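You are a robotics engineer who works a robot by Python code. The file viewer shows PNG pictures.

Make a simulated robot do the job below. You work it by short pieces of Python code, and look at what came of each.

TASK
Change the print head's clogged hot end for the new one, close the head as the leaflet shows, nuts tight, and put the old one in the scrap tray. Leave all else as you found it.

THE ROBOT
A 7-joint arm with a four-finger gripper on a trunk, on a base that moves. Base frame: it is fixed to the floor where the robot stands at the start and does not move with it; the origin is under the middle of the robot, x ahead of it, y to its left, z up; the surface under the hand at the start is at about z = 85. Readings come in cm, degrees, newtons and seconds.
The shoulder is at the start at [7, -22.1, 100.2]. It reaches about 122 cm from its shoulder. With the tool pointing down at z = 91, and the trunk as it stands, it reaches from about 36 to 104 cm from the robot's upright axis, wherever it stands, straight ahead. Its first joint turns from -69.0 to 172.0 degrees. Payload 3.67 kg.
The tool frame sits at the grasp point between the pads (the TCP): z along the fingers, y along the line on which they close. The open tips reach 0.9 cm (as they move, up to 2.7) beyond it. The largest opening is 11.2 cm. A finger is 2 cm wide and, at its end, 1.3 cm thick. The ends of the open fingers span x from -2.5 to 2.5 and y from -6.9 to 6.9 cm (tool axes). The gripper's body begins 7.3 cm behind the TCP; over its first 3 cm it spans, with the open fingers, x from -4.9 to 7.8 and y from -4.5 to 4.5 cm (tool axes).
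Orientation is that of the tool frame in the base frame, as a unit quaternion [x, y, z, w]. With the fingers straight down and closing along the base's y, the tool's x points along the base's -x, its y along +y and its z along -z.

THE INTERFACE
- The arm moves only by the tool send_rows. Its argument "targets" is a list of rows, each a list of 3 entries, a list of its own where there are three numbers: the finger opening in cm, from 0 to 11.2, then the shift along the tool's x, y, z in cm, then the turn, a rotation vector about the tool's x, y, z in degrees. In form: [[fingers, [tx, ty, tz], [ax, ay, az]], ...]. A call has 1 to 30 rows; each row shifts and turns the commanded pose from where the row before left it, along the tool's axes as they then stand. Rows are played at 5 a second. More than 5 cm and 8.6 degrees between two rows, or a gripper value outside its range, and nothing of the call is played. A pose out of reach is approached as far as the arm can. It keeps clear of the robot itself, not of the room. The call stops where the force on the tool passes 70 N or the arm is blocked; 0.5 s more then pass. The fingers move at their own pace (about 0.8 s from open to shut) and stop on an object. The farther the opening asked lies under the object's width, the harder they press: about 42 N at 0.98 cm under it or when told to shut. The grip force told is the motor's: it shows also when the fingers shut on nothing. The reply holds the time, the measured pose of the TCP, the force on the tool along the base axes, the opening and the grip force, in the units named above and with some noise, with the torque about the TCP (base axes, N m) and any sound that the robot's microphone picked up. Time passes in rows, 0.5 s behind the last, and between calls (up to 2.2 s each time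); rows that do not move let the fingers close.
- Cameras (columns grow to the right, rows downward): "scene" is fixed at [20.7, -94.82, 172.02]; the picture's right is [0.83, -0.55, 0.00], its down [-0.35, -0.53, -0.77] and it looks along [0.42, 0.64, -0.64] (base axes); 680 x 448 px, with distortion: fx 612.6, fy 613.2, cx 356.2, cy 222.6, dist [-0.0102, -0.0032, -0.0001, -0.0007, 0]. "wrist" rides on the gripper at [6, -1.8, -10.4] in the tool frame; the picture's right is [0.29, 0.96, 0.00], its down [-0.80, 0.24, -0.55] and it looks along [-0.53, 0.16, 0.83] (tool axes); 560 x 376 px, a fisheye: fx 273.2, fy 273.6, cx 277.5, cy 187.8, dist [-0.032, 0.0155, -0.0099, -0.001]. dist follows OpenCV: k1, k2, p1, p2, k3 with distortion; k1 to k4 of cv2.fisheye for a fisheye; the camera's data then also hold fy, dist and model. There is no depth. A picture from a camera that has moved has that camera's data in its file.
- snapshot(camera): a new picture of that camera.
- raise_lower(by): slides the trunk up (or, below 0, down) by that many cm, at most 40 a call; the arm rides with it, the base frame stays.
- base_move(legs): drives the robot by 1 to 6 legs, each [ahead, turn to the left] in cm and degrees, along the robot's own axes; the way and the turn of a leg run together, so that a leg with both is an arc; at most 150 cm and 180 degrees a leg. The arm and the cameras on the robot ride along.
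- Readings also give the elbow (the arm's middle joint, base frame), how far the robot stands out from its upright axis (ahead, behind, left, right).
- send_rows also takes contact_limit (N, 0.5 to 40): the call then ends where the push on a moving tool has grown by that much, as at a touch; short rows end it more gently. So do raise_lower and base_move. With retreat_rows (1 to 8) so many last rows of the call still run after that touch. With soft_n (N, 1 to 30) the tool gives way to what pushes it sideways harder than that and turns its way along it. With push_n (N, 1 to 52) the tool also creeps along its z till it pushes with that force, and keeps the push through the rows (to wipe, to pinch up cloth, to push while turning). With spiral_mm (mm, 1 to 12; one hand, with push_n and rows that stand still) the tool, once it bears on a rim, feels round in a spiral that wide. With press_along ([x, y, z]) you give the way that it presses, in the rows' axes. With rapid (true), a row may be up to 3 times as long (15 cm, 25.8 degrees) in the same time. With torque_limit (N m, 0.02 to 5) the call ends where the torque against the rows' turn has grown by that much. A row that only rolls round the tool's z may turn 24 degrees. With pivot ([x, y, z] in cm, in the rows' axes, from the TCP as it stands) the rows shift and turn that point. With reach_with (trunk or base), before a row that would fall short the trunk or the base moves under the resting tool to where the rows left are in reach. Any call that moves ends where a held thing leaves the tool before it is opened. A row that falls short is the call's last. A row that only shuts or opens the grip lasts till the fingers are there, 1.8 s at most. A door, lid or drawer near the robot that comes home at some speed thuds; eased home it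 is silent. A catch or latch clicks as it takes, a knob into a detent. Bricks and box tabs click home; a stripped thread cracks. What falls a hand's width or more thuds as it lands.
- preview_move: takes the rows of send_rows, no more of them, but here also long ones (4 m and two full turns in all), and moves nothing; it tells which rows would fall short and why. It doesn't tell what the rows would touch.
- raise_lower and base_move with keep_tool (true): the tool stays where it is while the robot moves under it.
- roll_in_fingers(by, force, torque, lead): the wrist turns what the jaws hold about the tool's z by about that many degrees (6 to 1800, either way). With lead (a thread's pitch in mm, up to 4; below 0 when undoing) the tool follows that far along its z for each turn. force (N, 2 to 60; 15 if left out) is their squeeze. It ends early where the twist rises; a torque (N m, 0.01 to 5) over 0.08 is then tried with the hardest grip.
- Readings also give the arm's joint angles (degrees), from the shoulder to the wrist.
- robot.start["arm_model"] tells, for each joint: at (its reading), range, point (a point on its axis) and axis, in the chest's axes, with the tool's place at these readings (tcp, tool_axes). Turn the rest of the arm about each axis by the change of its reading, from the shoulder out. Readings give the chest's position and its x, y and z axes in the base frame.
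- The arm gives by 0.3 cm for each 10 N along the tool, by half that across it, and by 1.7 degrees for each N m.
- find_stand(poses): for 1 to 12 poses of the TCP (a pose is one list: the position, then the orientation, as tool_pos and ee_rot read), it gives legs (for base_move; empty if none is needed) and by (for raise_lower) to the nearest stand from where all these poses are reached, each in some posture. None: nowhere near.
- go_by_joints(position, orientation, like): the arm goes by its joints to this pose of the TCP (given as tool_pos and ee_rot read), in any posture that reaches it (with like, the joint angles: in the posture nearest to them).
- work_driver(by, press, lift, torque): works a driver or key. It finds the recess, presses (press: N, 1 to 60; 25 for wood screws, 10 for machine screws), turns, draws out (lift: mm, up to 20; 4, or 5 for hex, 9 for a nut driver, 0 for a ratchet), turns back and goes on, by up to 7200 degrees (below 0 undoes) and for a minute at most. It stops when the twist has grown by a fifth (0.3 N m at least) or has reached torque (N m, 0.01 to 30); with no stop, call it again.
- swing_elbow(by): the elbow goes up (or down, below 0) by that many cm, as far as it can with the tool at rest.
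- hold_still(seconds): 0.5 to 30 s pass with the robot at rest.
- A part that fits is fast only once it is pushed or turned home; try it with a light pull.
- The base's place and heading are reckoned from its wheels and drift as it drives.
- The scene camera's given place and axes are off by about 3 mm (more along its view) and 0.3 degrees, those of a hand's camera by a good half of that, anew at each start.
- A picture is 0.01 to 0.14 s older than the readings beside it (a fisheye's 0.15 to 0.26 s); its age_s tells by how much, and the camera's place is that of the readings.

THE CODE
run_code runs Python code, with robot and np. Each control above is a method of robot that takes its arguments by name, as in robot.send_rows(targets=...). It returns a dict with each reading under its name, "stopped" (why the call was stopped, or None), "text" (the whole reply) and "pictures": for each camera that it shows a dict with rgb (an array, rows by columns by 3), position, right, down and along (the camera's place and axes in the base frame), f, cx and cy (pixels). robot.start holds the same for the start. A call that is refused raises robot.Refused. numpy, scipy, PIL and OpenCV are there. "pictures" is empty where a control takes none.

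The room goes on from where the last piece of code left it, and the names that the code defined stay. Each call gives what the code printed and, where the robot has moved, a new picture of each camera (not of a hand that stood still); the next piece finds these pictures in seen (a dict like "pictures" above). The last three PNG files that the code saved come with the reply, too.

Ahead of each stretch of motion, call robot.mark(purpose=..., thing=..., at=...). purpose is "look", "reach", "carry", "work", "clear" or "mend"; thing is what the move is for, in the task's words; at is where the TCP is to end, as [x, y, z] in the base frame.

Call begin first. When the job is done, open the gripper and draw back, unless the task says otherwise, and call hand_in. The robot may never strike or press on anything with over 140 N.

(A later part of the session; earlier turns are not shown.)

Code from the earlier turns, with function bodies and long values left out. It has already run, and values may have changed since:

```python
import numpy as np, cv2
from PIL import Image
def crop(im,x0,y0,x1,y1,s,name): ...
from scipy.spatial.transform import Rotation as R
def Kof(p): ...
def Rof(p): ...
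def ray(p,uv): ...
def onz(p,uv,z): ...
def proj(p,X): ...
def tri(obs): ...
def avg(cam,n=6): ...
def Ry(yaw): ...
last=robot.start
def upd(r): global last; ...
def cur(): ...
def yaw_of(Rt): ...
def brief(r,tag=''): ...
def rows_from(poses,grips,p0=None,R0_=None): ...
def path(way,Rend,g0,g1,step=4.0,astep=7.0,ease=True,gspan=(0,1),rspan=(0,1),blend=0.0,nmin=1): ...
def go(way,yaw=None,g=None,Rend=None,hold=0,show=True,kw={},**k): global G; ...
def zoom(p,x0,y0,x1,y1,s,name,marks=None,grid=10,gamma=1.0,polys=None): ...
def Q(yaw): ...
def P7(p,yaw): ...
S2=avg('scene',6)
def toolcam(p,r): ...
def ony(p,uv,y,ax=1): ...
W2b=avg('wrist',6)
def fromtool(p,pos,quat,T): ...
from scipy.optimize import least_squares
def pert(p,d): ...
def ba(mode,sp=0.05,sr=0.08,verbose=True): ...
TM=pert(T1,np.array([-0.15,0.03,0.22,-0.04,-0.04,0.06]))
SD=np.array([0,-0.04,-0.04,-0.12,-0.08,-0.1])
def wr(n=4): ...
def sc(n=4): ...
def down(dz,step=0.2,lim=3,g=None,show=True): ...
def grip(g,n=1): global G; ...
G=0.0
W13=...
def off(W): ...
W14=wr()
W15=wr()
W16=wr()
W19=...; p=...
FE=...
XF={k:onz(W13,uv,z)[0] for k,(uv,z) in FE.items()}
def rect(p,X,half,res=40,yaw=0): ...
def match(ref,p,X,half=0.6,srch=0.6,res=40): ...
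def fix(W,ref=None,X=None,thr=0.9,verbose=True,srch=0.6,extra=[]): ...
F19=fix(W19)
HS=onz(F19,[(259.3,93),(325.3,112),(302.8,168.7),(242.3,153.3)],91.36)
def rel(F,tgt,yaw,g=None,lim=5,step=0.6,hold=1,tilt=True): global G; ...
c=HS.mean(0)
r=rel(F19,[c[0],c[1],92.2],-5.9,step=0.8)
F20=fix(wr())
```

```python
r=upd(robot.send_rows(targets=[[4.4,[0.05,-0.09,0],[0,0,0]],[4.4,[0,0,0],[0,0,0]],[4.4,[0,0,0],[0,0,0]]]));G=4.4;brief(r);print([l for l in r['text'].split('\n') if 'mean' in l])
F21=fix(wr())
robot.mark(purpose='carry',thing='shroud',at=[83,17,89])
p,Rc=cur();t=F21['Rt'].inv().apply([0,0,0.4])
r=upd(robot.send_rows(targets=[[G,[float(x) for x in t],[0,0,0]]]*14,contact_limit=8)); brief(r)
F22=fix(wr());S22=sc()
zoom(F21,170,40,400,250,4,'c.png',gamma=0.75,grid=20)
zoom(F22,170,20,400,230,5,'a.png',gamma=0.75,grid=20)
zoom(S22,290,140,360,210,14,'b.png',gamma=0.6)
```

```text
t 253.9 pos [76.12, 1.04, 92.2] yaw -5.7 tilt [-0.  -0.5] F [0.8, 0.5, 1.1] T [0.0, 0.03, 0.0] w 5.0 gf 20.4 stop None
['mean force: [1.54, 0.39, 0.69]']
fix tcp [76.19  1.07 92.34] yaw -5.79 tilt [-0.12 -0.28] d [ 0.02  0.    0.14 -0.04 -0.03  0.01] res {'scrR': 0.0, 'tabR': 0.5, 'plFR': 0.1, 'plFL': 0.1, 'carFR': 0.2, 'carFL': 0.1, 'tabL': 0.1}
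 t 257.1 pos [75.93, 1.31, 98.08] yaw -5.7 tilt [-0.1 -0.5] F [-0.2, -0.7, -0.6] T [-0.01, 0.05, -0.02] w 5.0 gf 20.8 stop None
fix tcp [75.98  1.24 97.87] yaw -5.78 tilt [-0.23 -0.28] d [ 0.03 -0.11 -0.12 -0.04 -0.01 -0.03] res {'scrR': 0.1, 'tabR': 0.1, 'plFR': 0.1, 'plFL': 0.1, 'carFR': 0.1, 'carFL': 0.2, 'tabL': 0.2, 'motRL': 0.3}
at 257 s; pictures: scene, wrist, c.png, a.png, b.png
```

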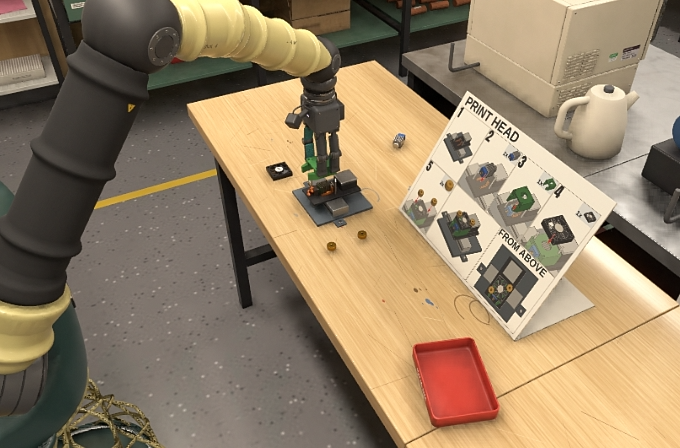

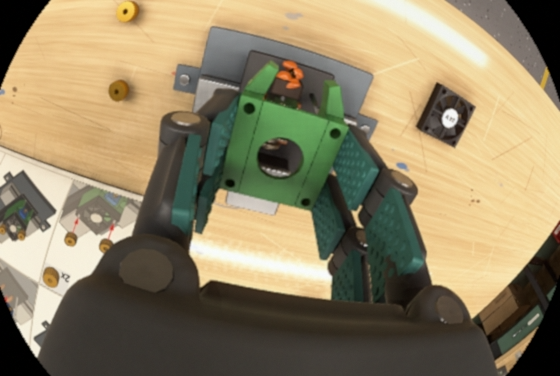

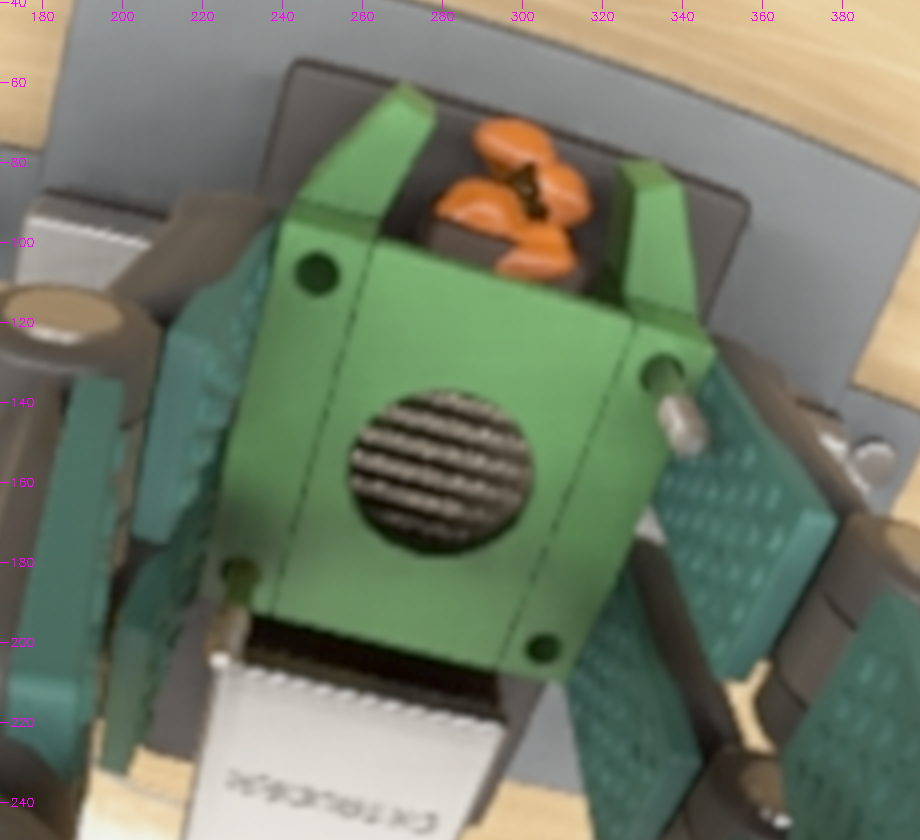

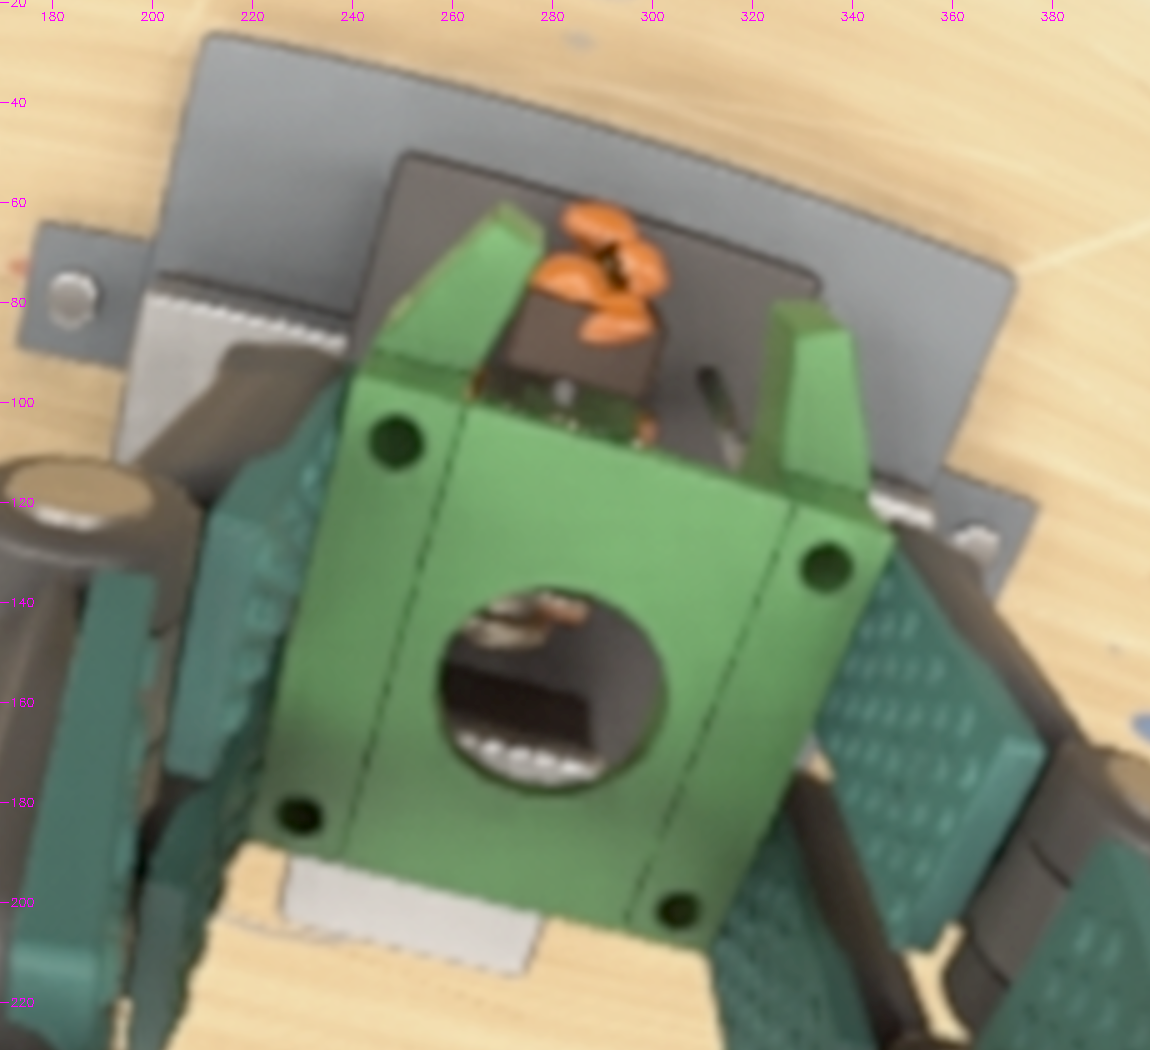

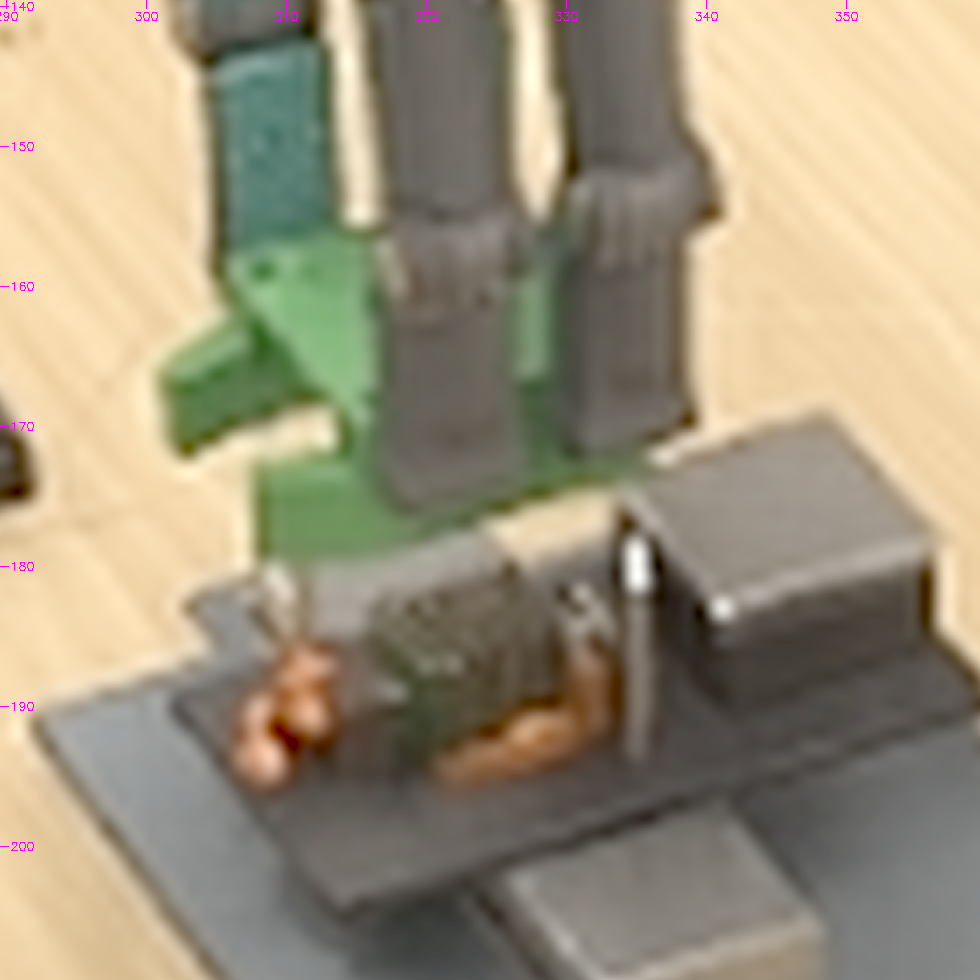

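```python
p=cur()[0]
r=go([[p[0],p[1],99.5],[82.5,18,99],[82.5,18,90.3]],yaw=-5.8,blend=3)
r=down(last['tool_pos'][2]-88.5,0.2,3)
if r['stopped'] and r['tool_pos'][2]<89.6:
    PARKS=(np.array(last['tool_pos']),yaw_of(cur()[1])); W23=wr()
    robot.mark(purpose='clear',thing='shroud',at=[82.5,18,96])
    grip(6.4)
    W24=wr()
    p=cur()[0]
    robot.mark(purpose='reach',thing='old hot end',at=[75.5,1.15,96.5])
    r=go([[p[0],p[1],98],[75.5,1.15,98.5],[75.5,1.15,96.5]],yaw=-5.9,g=6.4,blend=3,hold=1)
    F25=fix(wr(8));S25=sc(8)
    zoom(W24,170,40,400,250,4,'c.png',gamma=0.75,grid=20)
    zoom(F25,215,50,355,200,7.5,'a.png',gamma=0.7,grid=10)
    zoom(S25,295,160,350,210,18,'b.png',gamma=0.6)
```

```text
t 259.4 pos [82.43, 17.75, 90.12] yaw -5.6 tilt [-0.  -0.1] F [-0.1, 0.3, -0.6] T [-0.03, -0.02, -0.01] w 5.0 gf 21.1 stop None
down t 261.8 pos [82.54, 17.93, 88.85] yaw -5.6 tilt [-0.  -0.1] F [0.5, 0.4, 1.4] T [-0.02, 0.05, 0.04] w 5.0 gf 20.3 stop stopped in row 9: the force on the tool changed by as much as was asked; the commanded pose now lies on the row's line, as far along as the tool got
grip t 262.4 pos [82.6, 17.97, 88.79] yaw -5.6 tilt [0.2 0.3] F [-0.1, 1.0, -0.1] T [-0.02, 0.0, 0.0] w 6.42 gf 0.1 stop None
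 t 265.0 pos [75.38, 1.43, 96.45] yaw -6.2 tilt [0.1 0.1] F [0.7, -0.1, 0.4] T [0.0, 0.01, 0.0] w 6.42 gf 0.0 stop None
fix tcp [75.5   1.36 96.41] yaw -6.36 tilt [0.01 0.  ] d [ 0.1  -0.04 -0.01 -0.03 -0.    0.01] res {'scrR': 0.2, 'tabR': 0.3, 'plFR': 0.0, 'plFL': 0.1, 'carFR': 0.1, 'carFL': 0.2, 'tabL': 0.2, 'motRR': 0.6, 'motRL': 0.1, 'carRR': 0.1, 'carRL': 0.7}
at 265 s; pictures: scene, wrist, c.png, a.png, b.png
```

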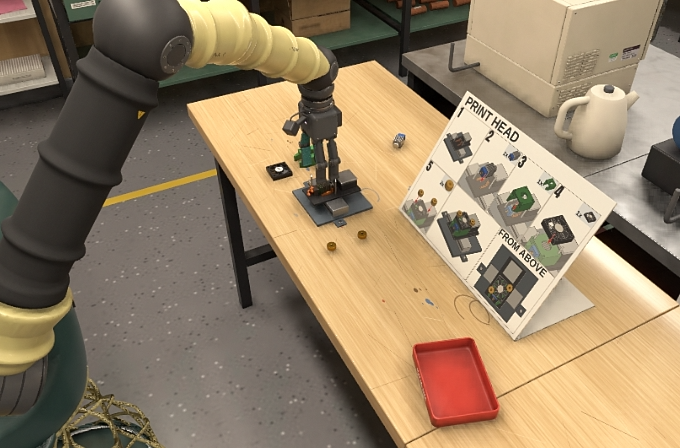

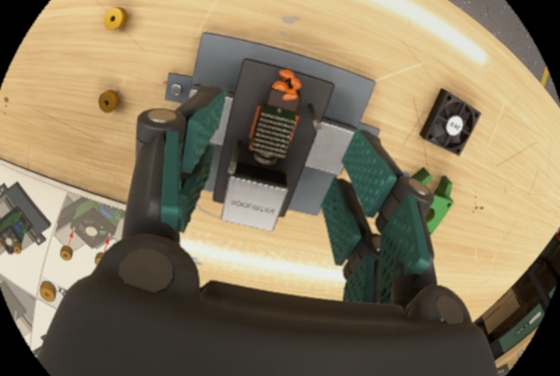

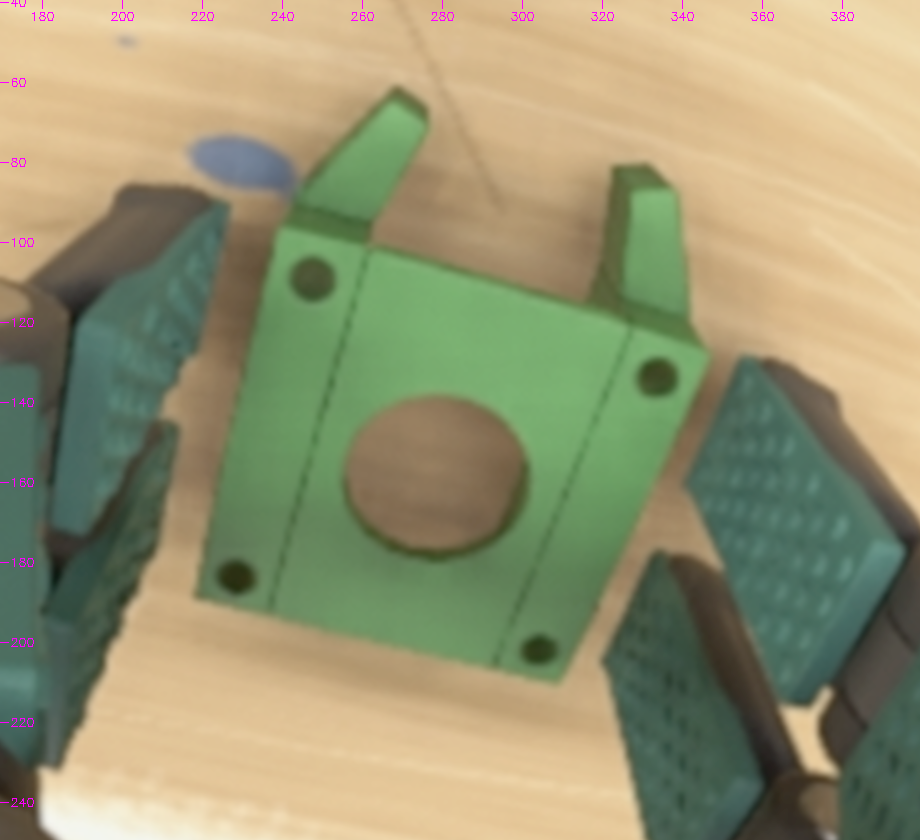

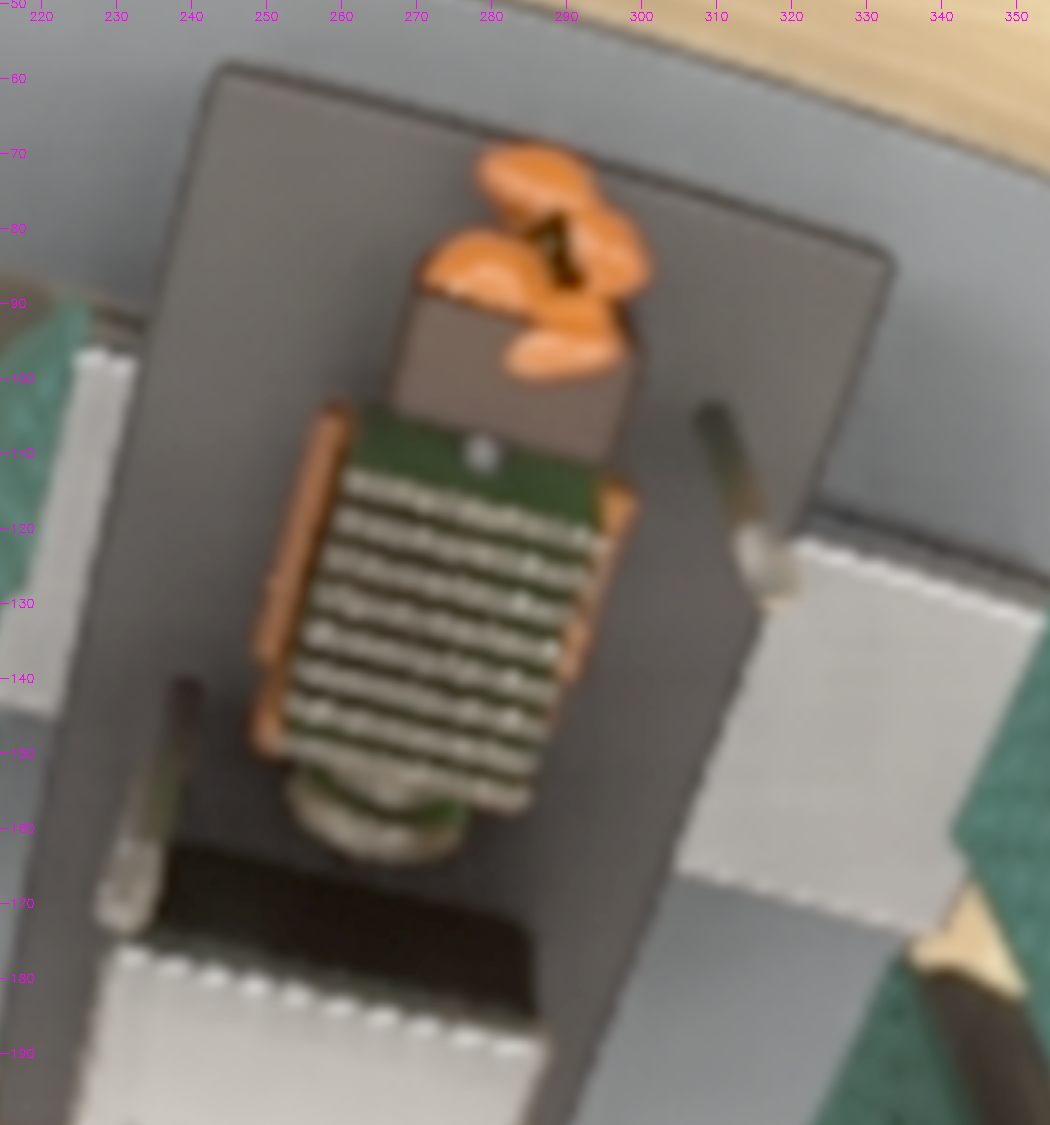

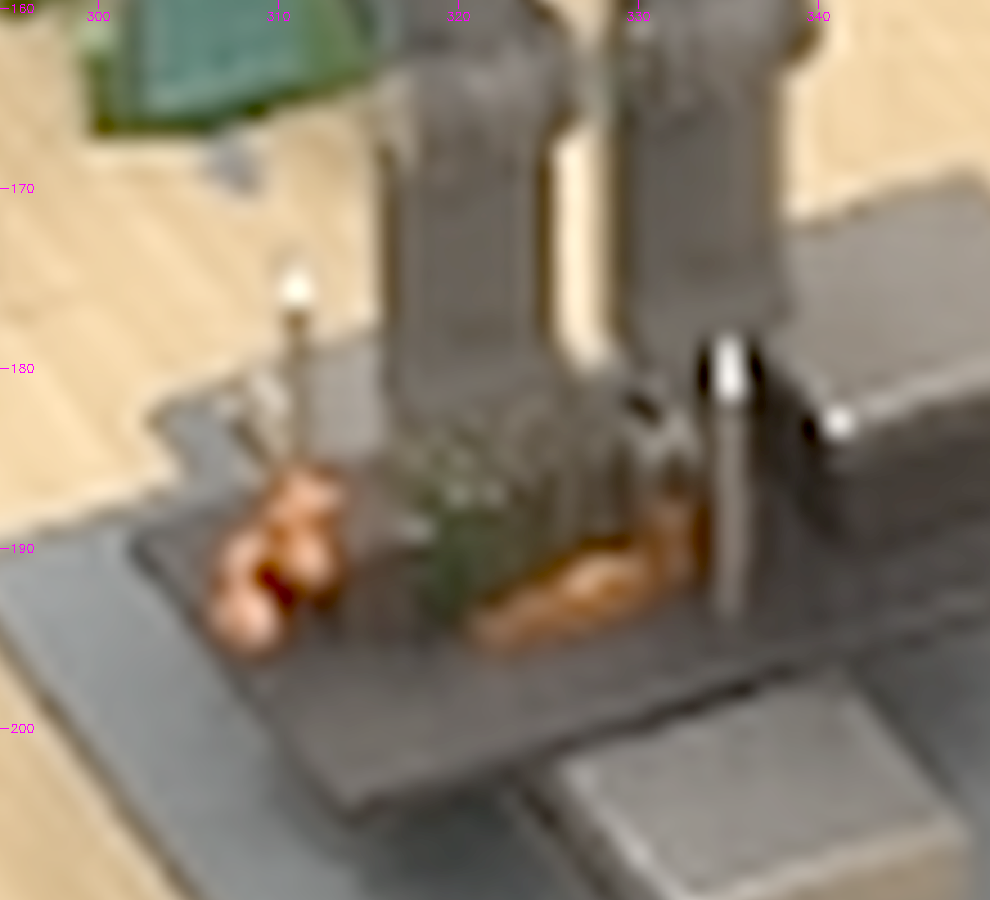

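```python
HC=np.array([75.98,1.09,0]);HY=-5.9
RH=R.from_euler('z',HY,degrees=True)
def h2w(u,v,z): return HC+RH.apply([u,v,0])+[0,0,z]
def w2h(X): return RH.inv().apply(np.array(X)-HC)
def topview(p,C,z,yaw,half=4.5,res=110,name='a.png',gamma=0.7,lines=True):
    a=rect(p,np.array([C[0],C[1],z]),half,res,yaw); a=np.ascontiguousarray((255*(a/255.)**gamma).astype(np.uint8)); n=int(half*res)
    if lines:
        for i in range(-int(half),int(half)+1):
            q=n-i*res
            for j in range(-int(half),int(half)+1): cv2.drawMarker(a,(q,n-j*res),(0,255,255),cv2.MARKER_CROSS,7,1)
            cv2.putText(a,'v%d'%i,(q-8,12),0,0.45,(255,0,255),1);cv2.putText(a,'u%d'%i,(2,q+4),0,0.45,(255,0,255),1)
    if name: Image.fromarray(a).save(name)
    return a
topview(F25,HC,90.6,HY)
for nm,uv,z in [('studF base',(309,105),88.46),('studR base',(239.3,141.5),88.46),('studF top',(318,128),92.8),('studR top',(231,170.5),92.8)]: print(nm,w2h(onz(F25,uv,z)[0]).round(2))
for z in (90.3,90.6,90.9): print(z,w2h(onz(F25,[(260.5,112),(296,120),(285.5,158),(251.5,149.5)],z)).round(2).tolist())
def box(u0,u1,v0,v1,z): return [h2w(u0,v0,z),h2w(u1,v0,z),h2w(u1,v1,z),h2w(u0,v1,z)]
zoom(S22,295,165,345,210,20,'b.png',gamma=0.6,polys=[proj(S22,box(-1.4,1.1,-1,1,90.6))],marks=proj(S22,[h2w(2,-2,88.46),h2w(2,-2,92.8)]))
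```

```text
studF base [-1.92  1.99 88.46]
studR base [ 2.13 -1.97 88.46]
studF top [-1.9   2.04 92.8 ]
studR top [ 2.05 -1.95 92.8 ]
90.3 [[-1.07, -1.11, 90.3], [-1.18, 1.17, 90.3], [1.6, 1.33, 90.3], [1.62, -1.02, 90.3]]
90.6 [[-1.17, -1.12, 90.6], [-1.28, 1.12, 90.6], [1.45, 1.28, 90.6], [1.47, -1.03, 90.6]]
90.9 [[-1.27, -1.12, 90.9], [-1.37, 1.07, 90.9], [1.3, 1.23, 90.9], [1.32, -1.03, 90.9]]
at 265 s; pictures: a.png, b.png
```

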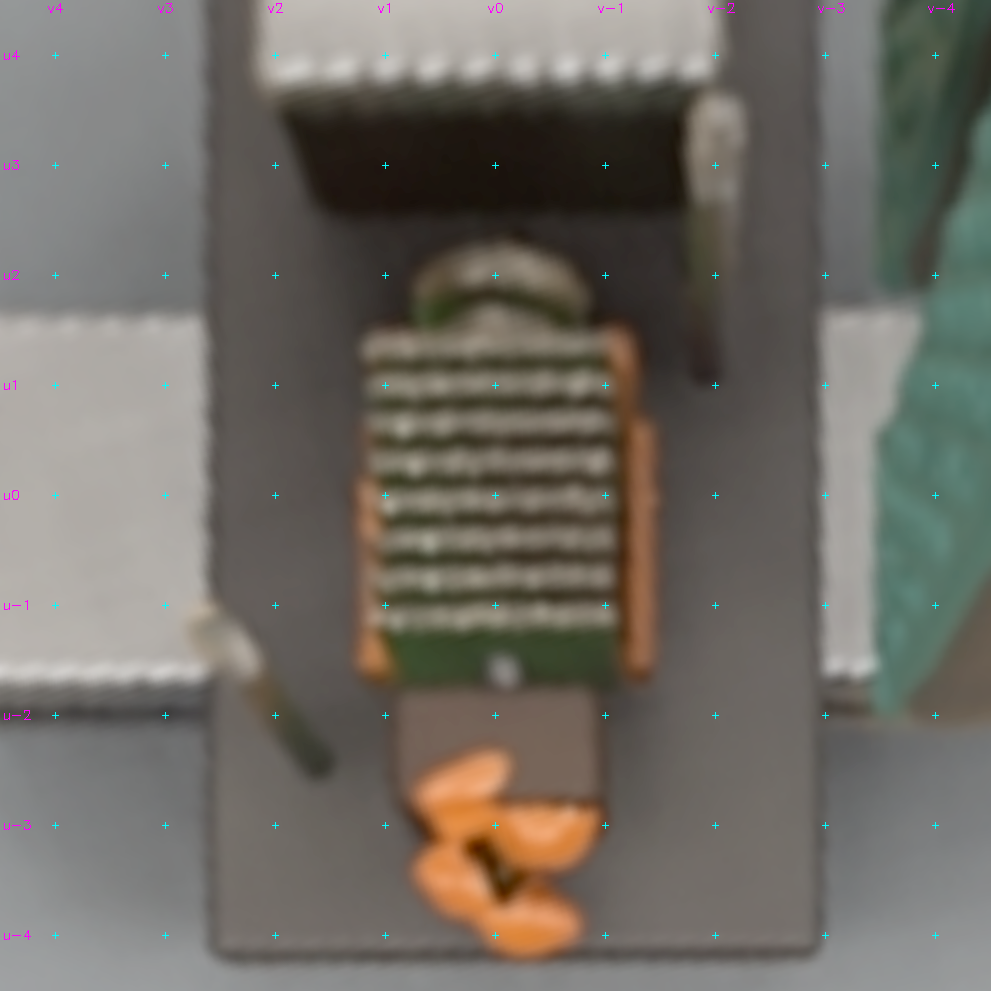

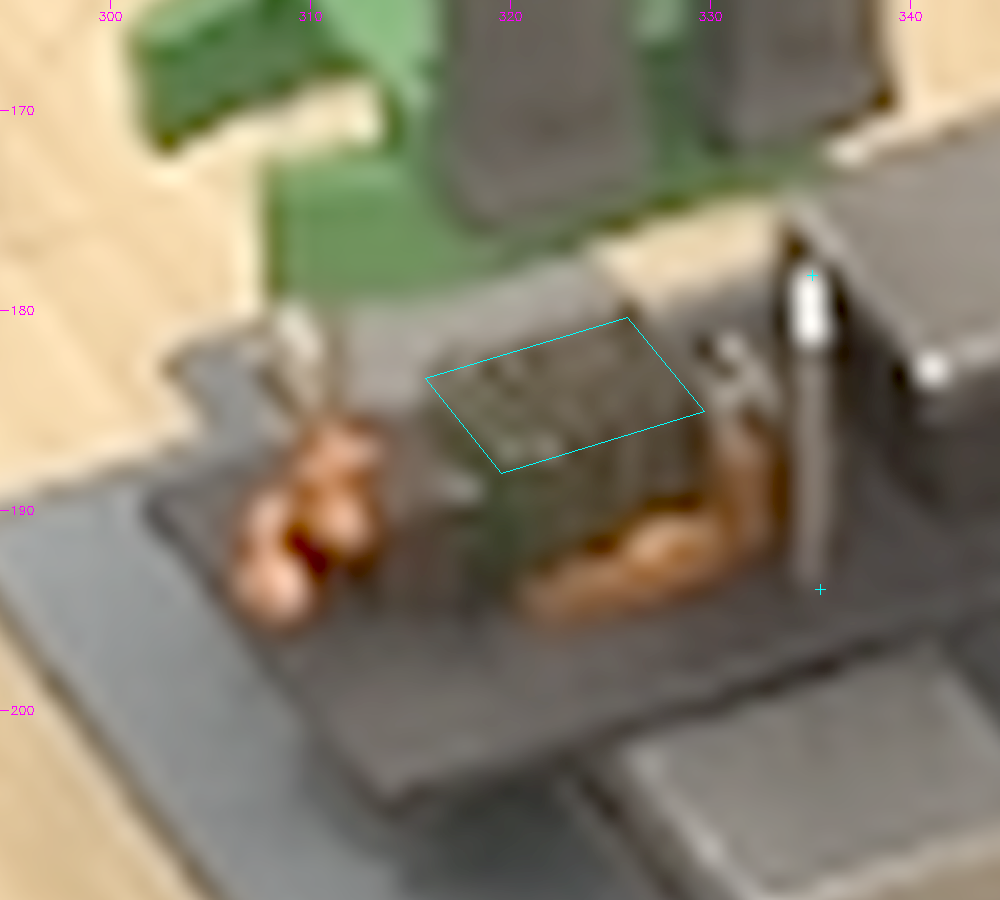

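```python
print('pad top corners',ony(TM,[(357,161),(333,204),(325,223),(307,254.5)],1.62).round(2))
print('near cap',ony(TM,(381,170),2.5,0).round(2),ony(TM,(381,170),2.7,0).round(2))
print('left cap',ony(TM,(214,123),2.5,0).round(2),ony(TM,(214,123),2.7,0).round(2))
for y in (2.3,2.5,2.7): print('far cap',ony(TM,(348,232),y,1).round(2),'near inner end',ony(TM,(352,214),y,1).round(2))
tc=np.array([73.97,3.4,99.46]);Rt=Ry(-6.1)
def tl(*v): return tc+Rt.apply(v)
S2c=pert(S2,SD)
zoom(S2c,285,125,335,175,20,'b.png',gamma=0.6,marks=proj(S2c,[tl(x,-2.9,z) for x in(-2.5,-.5,.5,2.5) for z in (2.5,0,-0.6,-1.2)]))
zoom(W2b,280,130,420,290,7,'a.png',gamma=0.6)
```

```text
pad top corners [[ 2.91  1.62 -2.98]
 [ 1.06  1.62 -2.8 ]
 [ 0.29  1.62 -2.95]
 [-1.5   1.62 -2.88]]
near cap [[ 2.5   3.09 -2.07]] [[ 2.7   2.8  -2.56]]
left cap [[ 2.5  -2.91 -2.14]] [[ 2.7  -2.84 -2.62]]
far cap [[ 0.56  2.3  -3.5 ]] near inner end [[ 1.06  2.3  -3.12]]
far cap [[ 0.3   2.5  -3.18]] near inner end [[ 0.82  2.5  -2.77]]
far cap [[ 0.04  2.7  -2.85]] near inner end [[ 0.59  2.7  -2.43]]
at 265 s; pictures: b.png, a.png
```

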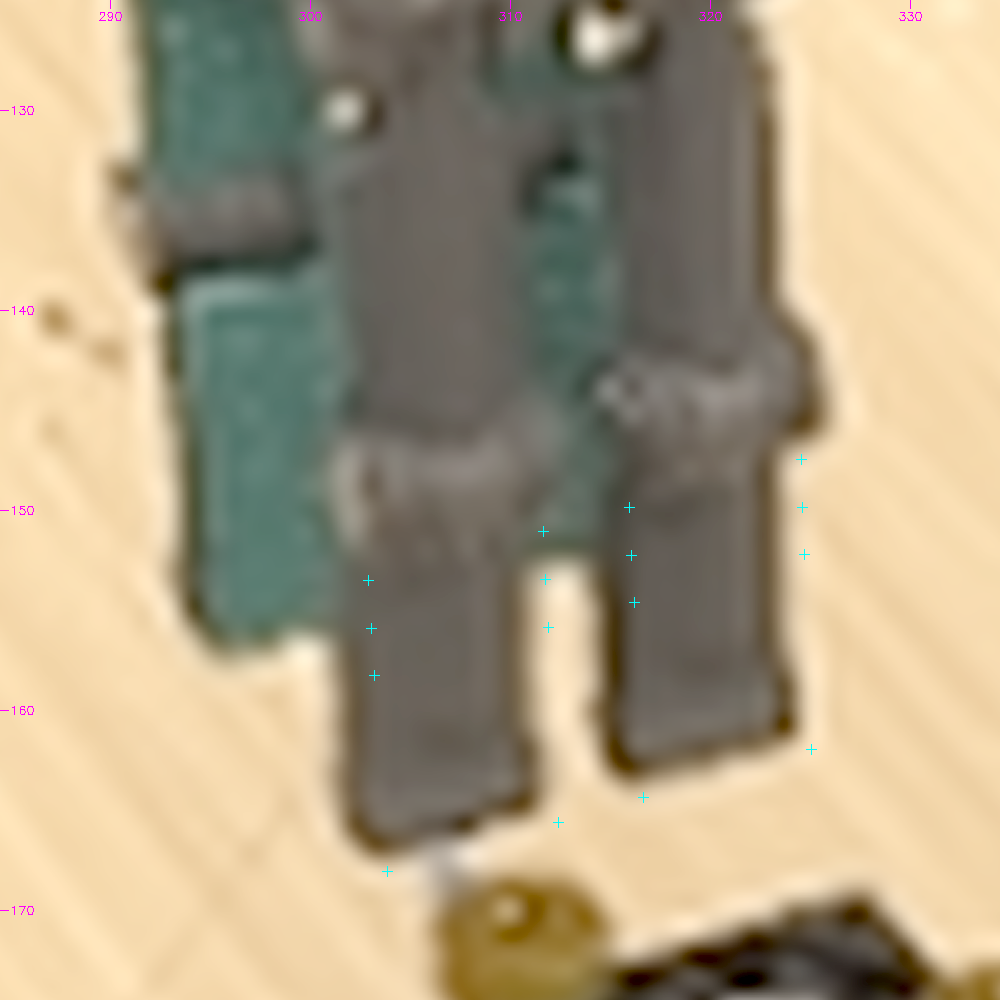

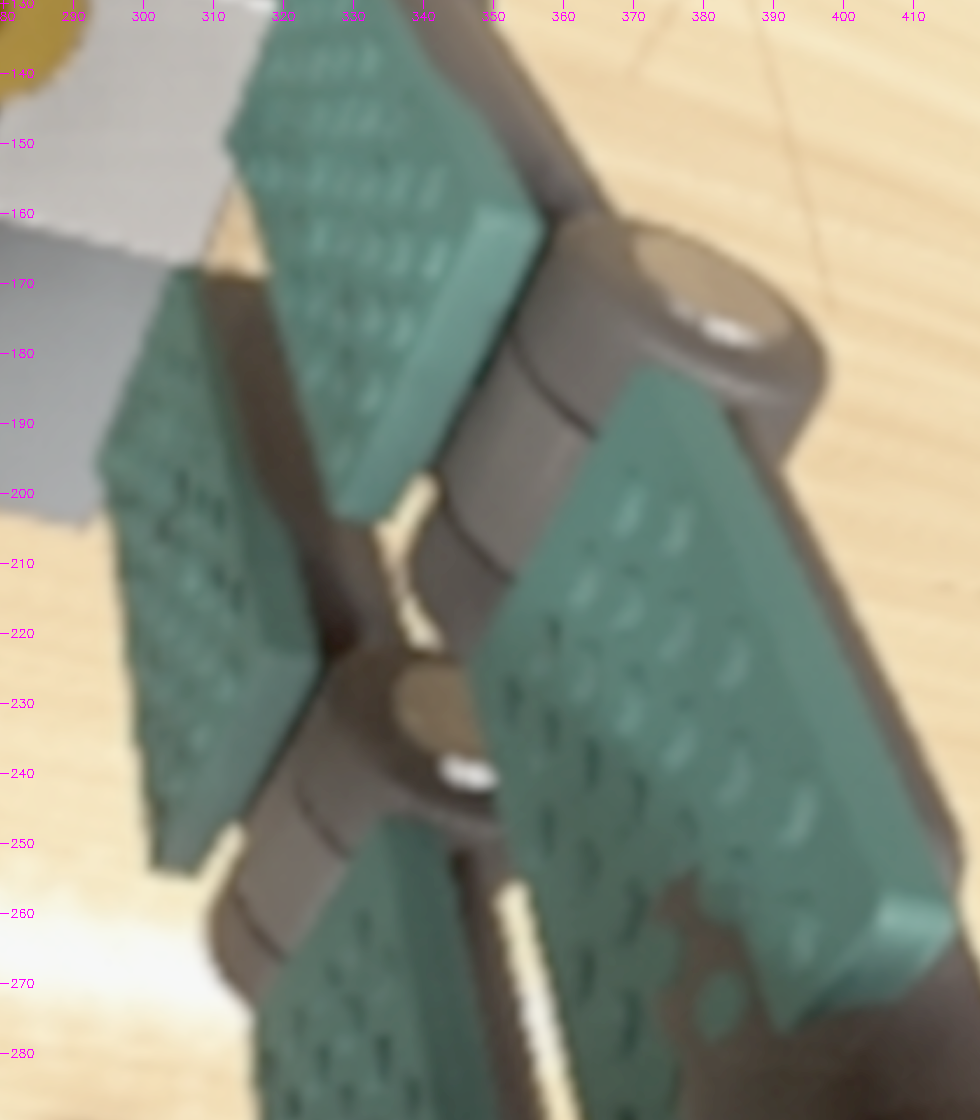

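```python
def hfix(n=4,**k):
    F=fix(wr(n),**k); print('   head frame u,v,z',w2h(F['tcp']).round(2)); return F
tg=h2w(-1.95,0.05,95.9)
robot.mark(purpose='reach',thing='old hot end',at=[float(x) for x in h2w(-1.95,0.05,92.2)])
r=rel(F25,tg,HY,g=3.2,lim=None,step=0.6,hold=2)
F26=hfix()
zoom(F26,200,60,380,240,6,'a.png',gamma=0.7,grid=10,marks=proj(F26,[h2w(-1.91,2.0,92.8)]))
```

```text
rel t 266.0 pos [74.0, 1.19, 95.97] yaw -5.6 tilt [ 0.1 -0. ] F [0.7, 1.2, 0.0] T [-0.01, 0.0, -0.01] w 3.21 gf 0.1 stop None
fix tcp [74.04  1.15 96.08] yaw -5.81 tilt [0.13 0.02] d [ 0.02 -0.03  0.16  0.01  0.01 -0.06] res {'tabR': 0.2, 'plFR': 0.1, 'plFL': 0.2, 'carFR': 0.4, 'carFL': 0.1, 'tabL': 0.2, 'carRL': 0.6}
   head frame u,v,z [-1.94 -0.14 96.08]
at 266 s; pictures: scene, wrist, a.png
```

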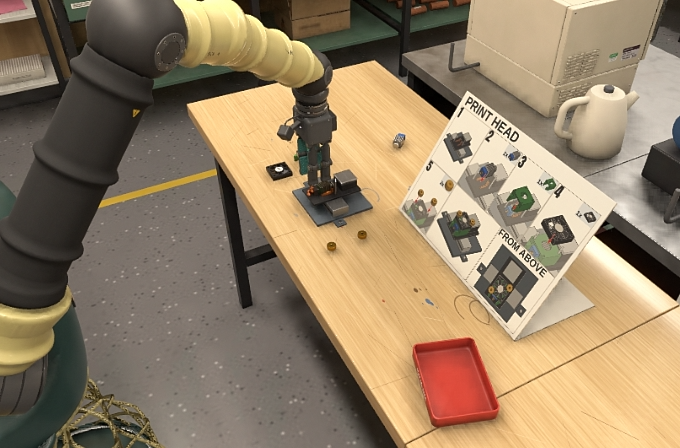

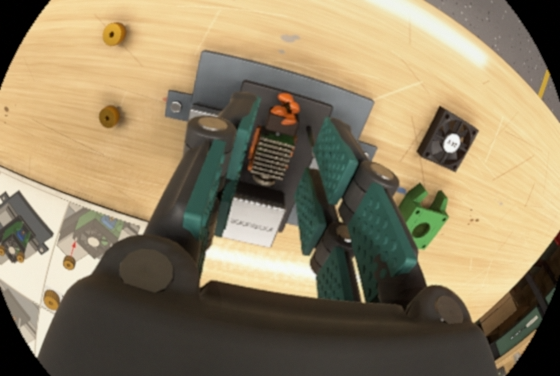

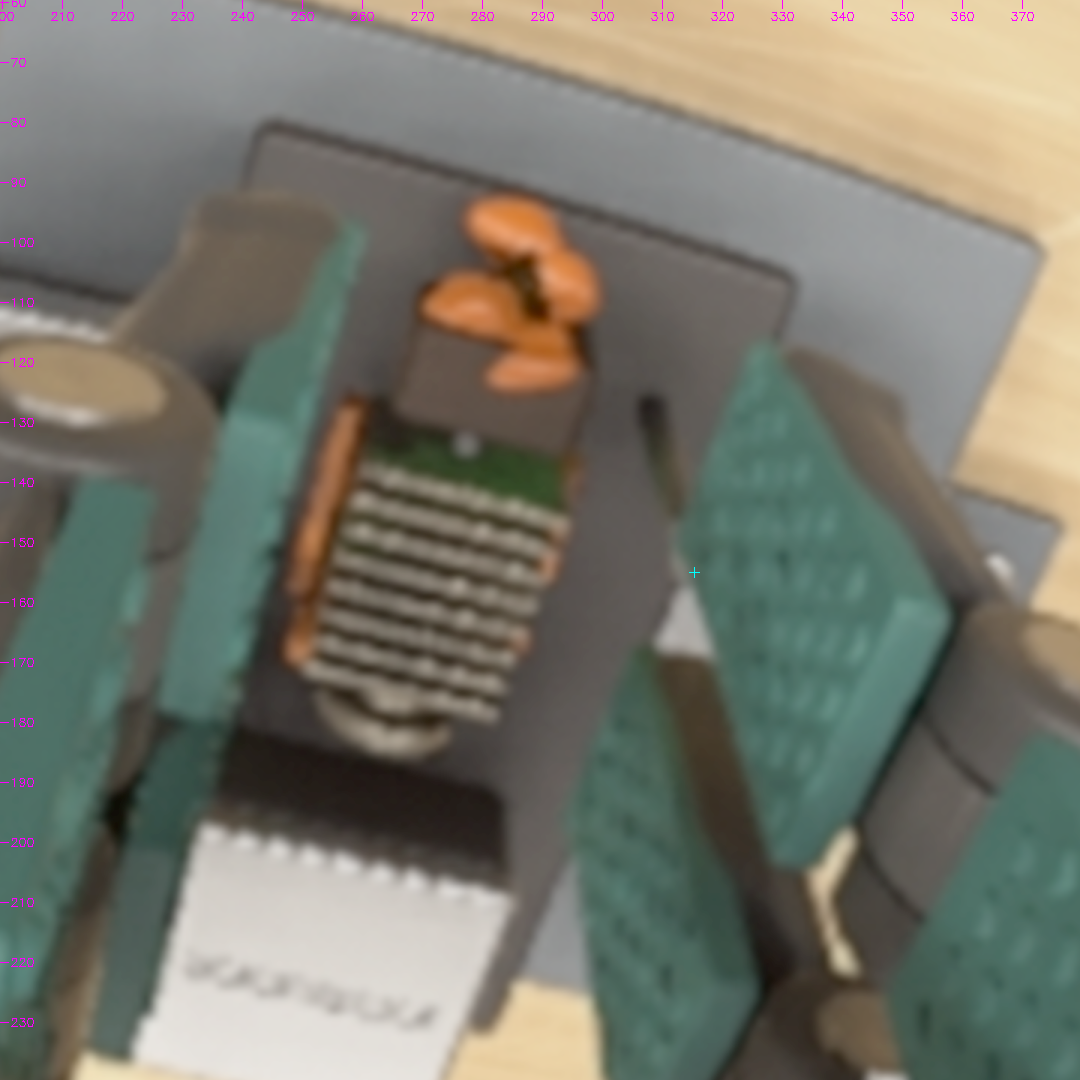

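```python
r=rel(F26,h2w(-2.05,0.03,92.1),HY,lim=4,step=0.4,tilt=False)
F27=hfix();S27=sc()
zoom(F27,200,60,380,240,6,'a.png',gamma=0.7,grid=10,marks=proj(F27,[h2w(-1.91,2.0,92.8)]))
zoom(S27,290,160,350,210,16,'b.png',gamma=0.6)
```

```text
rel t 268.4 pos [73.93, 1.47, 92.16] yaw -5.6 tilt [ 0.1 -0. ] F [-0.4, -0.3, 0.4] T [-0.02, 0.03, -0.02] w 3.21 gf 0.1 stop None
fix tcp [73.94  1.24 92.42] yaw -5.76 tilt [0.1 0. ] d [-0.02 -0.17  0.3  -0.02 -0.    0.12] res {'tabR': 0.1, 'plFR': 0.1, 'plFL': 0.0}
   head frame u,v,z [-2.040e+00 -6.000e-02  9.242e+01]
at 268 s; pictures: scene, wrist, a.png, b.png
```

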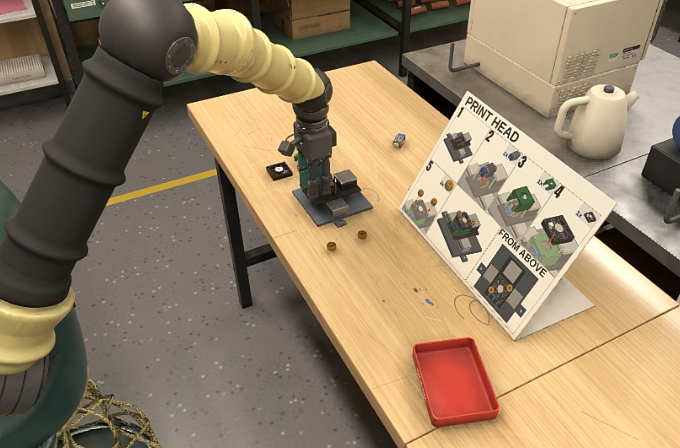

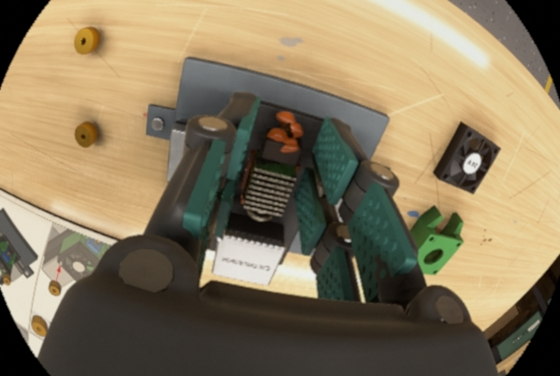

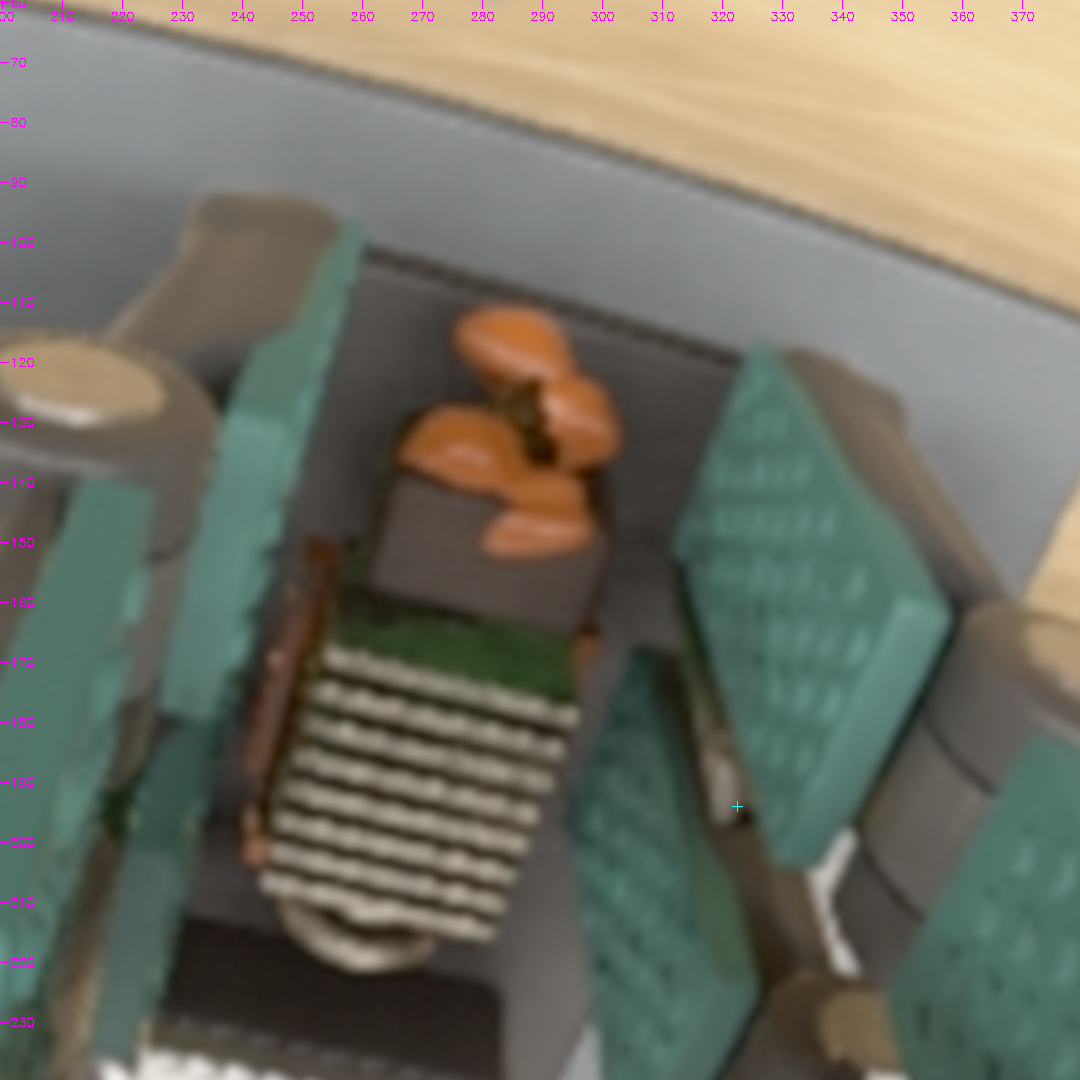

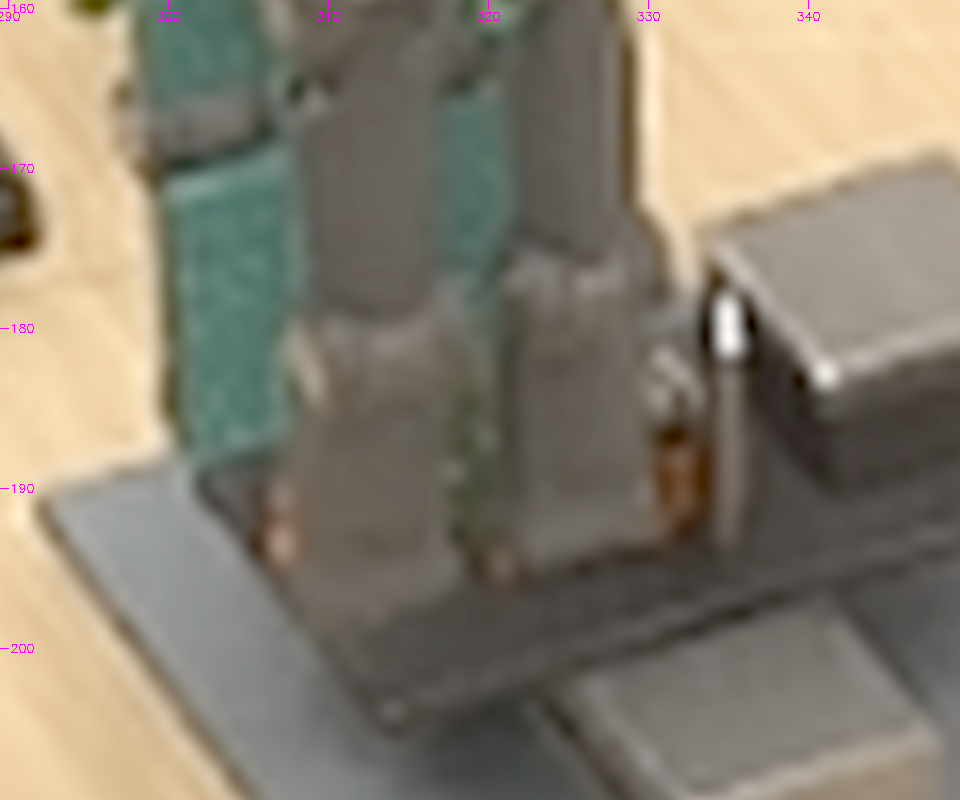

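```python
c25=[(260.5,112),(296,120),(285.5,158),(251.5,149.5)];c26=[(259,136),(295,144.8),(283,179.5),(250.5,172)];c27=[(253.5,167.3),(296,177),(281.5,216.5),(243,207.5)]
for a,b,c in zip(c25,c26,c27):
    X,e=tri([(F25,a),(F26,b),(F27,c)]);print(w2h(X).round(2),e)
for z in (1.3,1.5,1.7,1.9): print(z,ony(TM,c27,z,2).round(2).tolist())
```

```text
[-1.31 -1.14 91.  ] [array([-0.2, -0.2]), array([0.5, 0.4]), array([-0.4, -0.2])]
[-1.43  1.04 91.1 ] [array([0.1, 0.1]), array([-0.4, -0.1]), array([0.4, 0.1])]
[ 1.25  1.16 90.99] [array([-0.8, -0.3]), array([0.1, 0.4]), array([ 0.8, -0.1])]
[ 1.27 -1.05 91.02] [array([-0.2,  0. ]), array([ 0.1, -0.1]), array([0.2, 0. ])]
1.3 [[-0.67, -1.06, 1.3], [-0.59, 1.08, 1.3], [-3.2, 1.14, 1.3], [-3.21, -1.01, 1.3]]
1.5 [[-0.78, -1.05, 1.5], [-0.71, 1.13, 1.5], [-3.36, 1.19, 1.5], [-3.37, -1.0, 1.5]]
1.7 [[-0.89, -1.04, 1.7], [-0.82, 1.18, 1.7], [-3.52, 1.24, 1.7], [-3.53, -0.98, 1.7]]
1.9 [[-1.01, -1.03, 1.9], [-0.93, 1.23, 1.9], [-3.68, 1.29, 1.9], [-3.69, -0.97, 1.9]]
at 268 s; pictures: none, as the robot has not moved
```

```python
r=upd(robot.send_rows(targets=[[1.3,[0,0.05,0],[0,0,0]],[1.3,[0,0,0],[0,0,0]],[1.3,[0,0,0],[0,0,0]]]));G=1.3;brief(r);print([l for l in r['text'].split('\n') if 'mean' in l])
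F28=hfix()
robot.mark(purpose='carry',thing='old hot end',at=[68.5,-52,89])
r=upd(robot.send_rows(targets=[[G,[0,0,-0.3],[0,0,0]]]*7,contact_limit=20)); brief(r);print(r['text'])
F29=hfix();S29=sc()
zoom(F28,200,60,380,240,5,'c.png',gamma=0.7,grid=10)
zoom(F29,200,60,380,240,6,'a.png',gamma=0.7,grid=10)
zoom(S29,290,160,350,210,16,'b.png',gamma=0.6)
```

```text
t 269.4 pos [73.91, 1.52, 92.14] yaw -5.7 tilt [-0.  -0.1] F [-1.0, -2.6, 0.3] T [-0.07, 0.05, 0.0] w 2.18 gf 32.2 stop None
['mean force: [-1.26, -1.37, 0.59]']
fix tcp [73.99  1.36 92.28] yaw -5.91 tilt [ 0.02 -0.11] d [ 0.06 -0.14  0.14 -0.05 -0.03 -0.11] res {'tabR': 0.3, 'plFR': 0.1, 'plFL': 0.3, 'carFR': 0.5, 'carFL': 1.3, 'tabL': 0.4}
   head frame u,v,z [-2.010e+00  7.000e-02  9.228e+01]
 t 271.1 pos [74.05, 1.55, 94.24] yaw -5.6 tilt [0. 0.] F [-0.4, -0.1, -0.4] T [0.0, -0.01, -0.03] w 2.18 gf 31.9 stop None
time_s: 271.1
tool_pos: [74.05, 1.55, 94.24]
ee_rot: [0.049, 0.999, 0.0, 0.0]
ft_force: [-0.4, -0.1, -0.4]
ft_torque: [0.0, -0.01, -0.03]
grip_width: 2.18
finger_force: 31.9
joint angles: [145.7, -0.6, 26.5, 95.4, -17.5, -54.3, 38.9]
elbow: [38.9, -20.12, 141.21]
joints allow a turn about the tool's z of: [70.0, -240.0]
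trunk travel left (down, up): [-45.2, 38.8]
robot x, y, heading: [-0.14, 0.2, -0.1]
stands out: [80.8, 28.0, 30.0, 30.0]
chest position: [-0.03, -0.07, 100.36]
chest axes: [[1.0, 0.0, -0.0002], [0.0, 1.0, 0.0001], [0.0002, -0.0001, 1.0]]
fix tcp [73.93  1.39 94.05] yaw -5.91 tilt [0.05 0.03] d [-0.1  -0.13 -0.15 -0.04 -0.01 -0.06] res {'tabR': 0.6, 'plFR': 0.2, 'plFL': 0.2, 'carFR': 0.6, 'carFL': 0.1, 'tabL': 0.2, 'carRL': 1.1}
   head frame u,v,z [-2.070e+00  8.000e-02  9.405e+01]
at 271 s; pictures: scene, wrist, c.png, a.png, b.png
```

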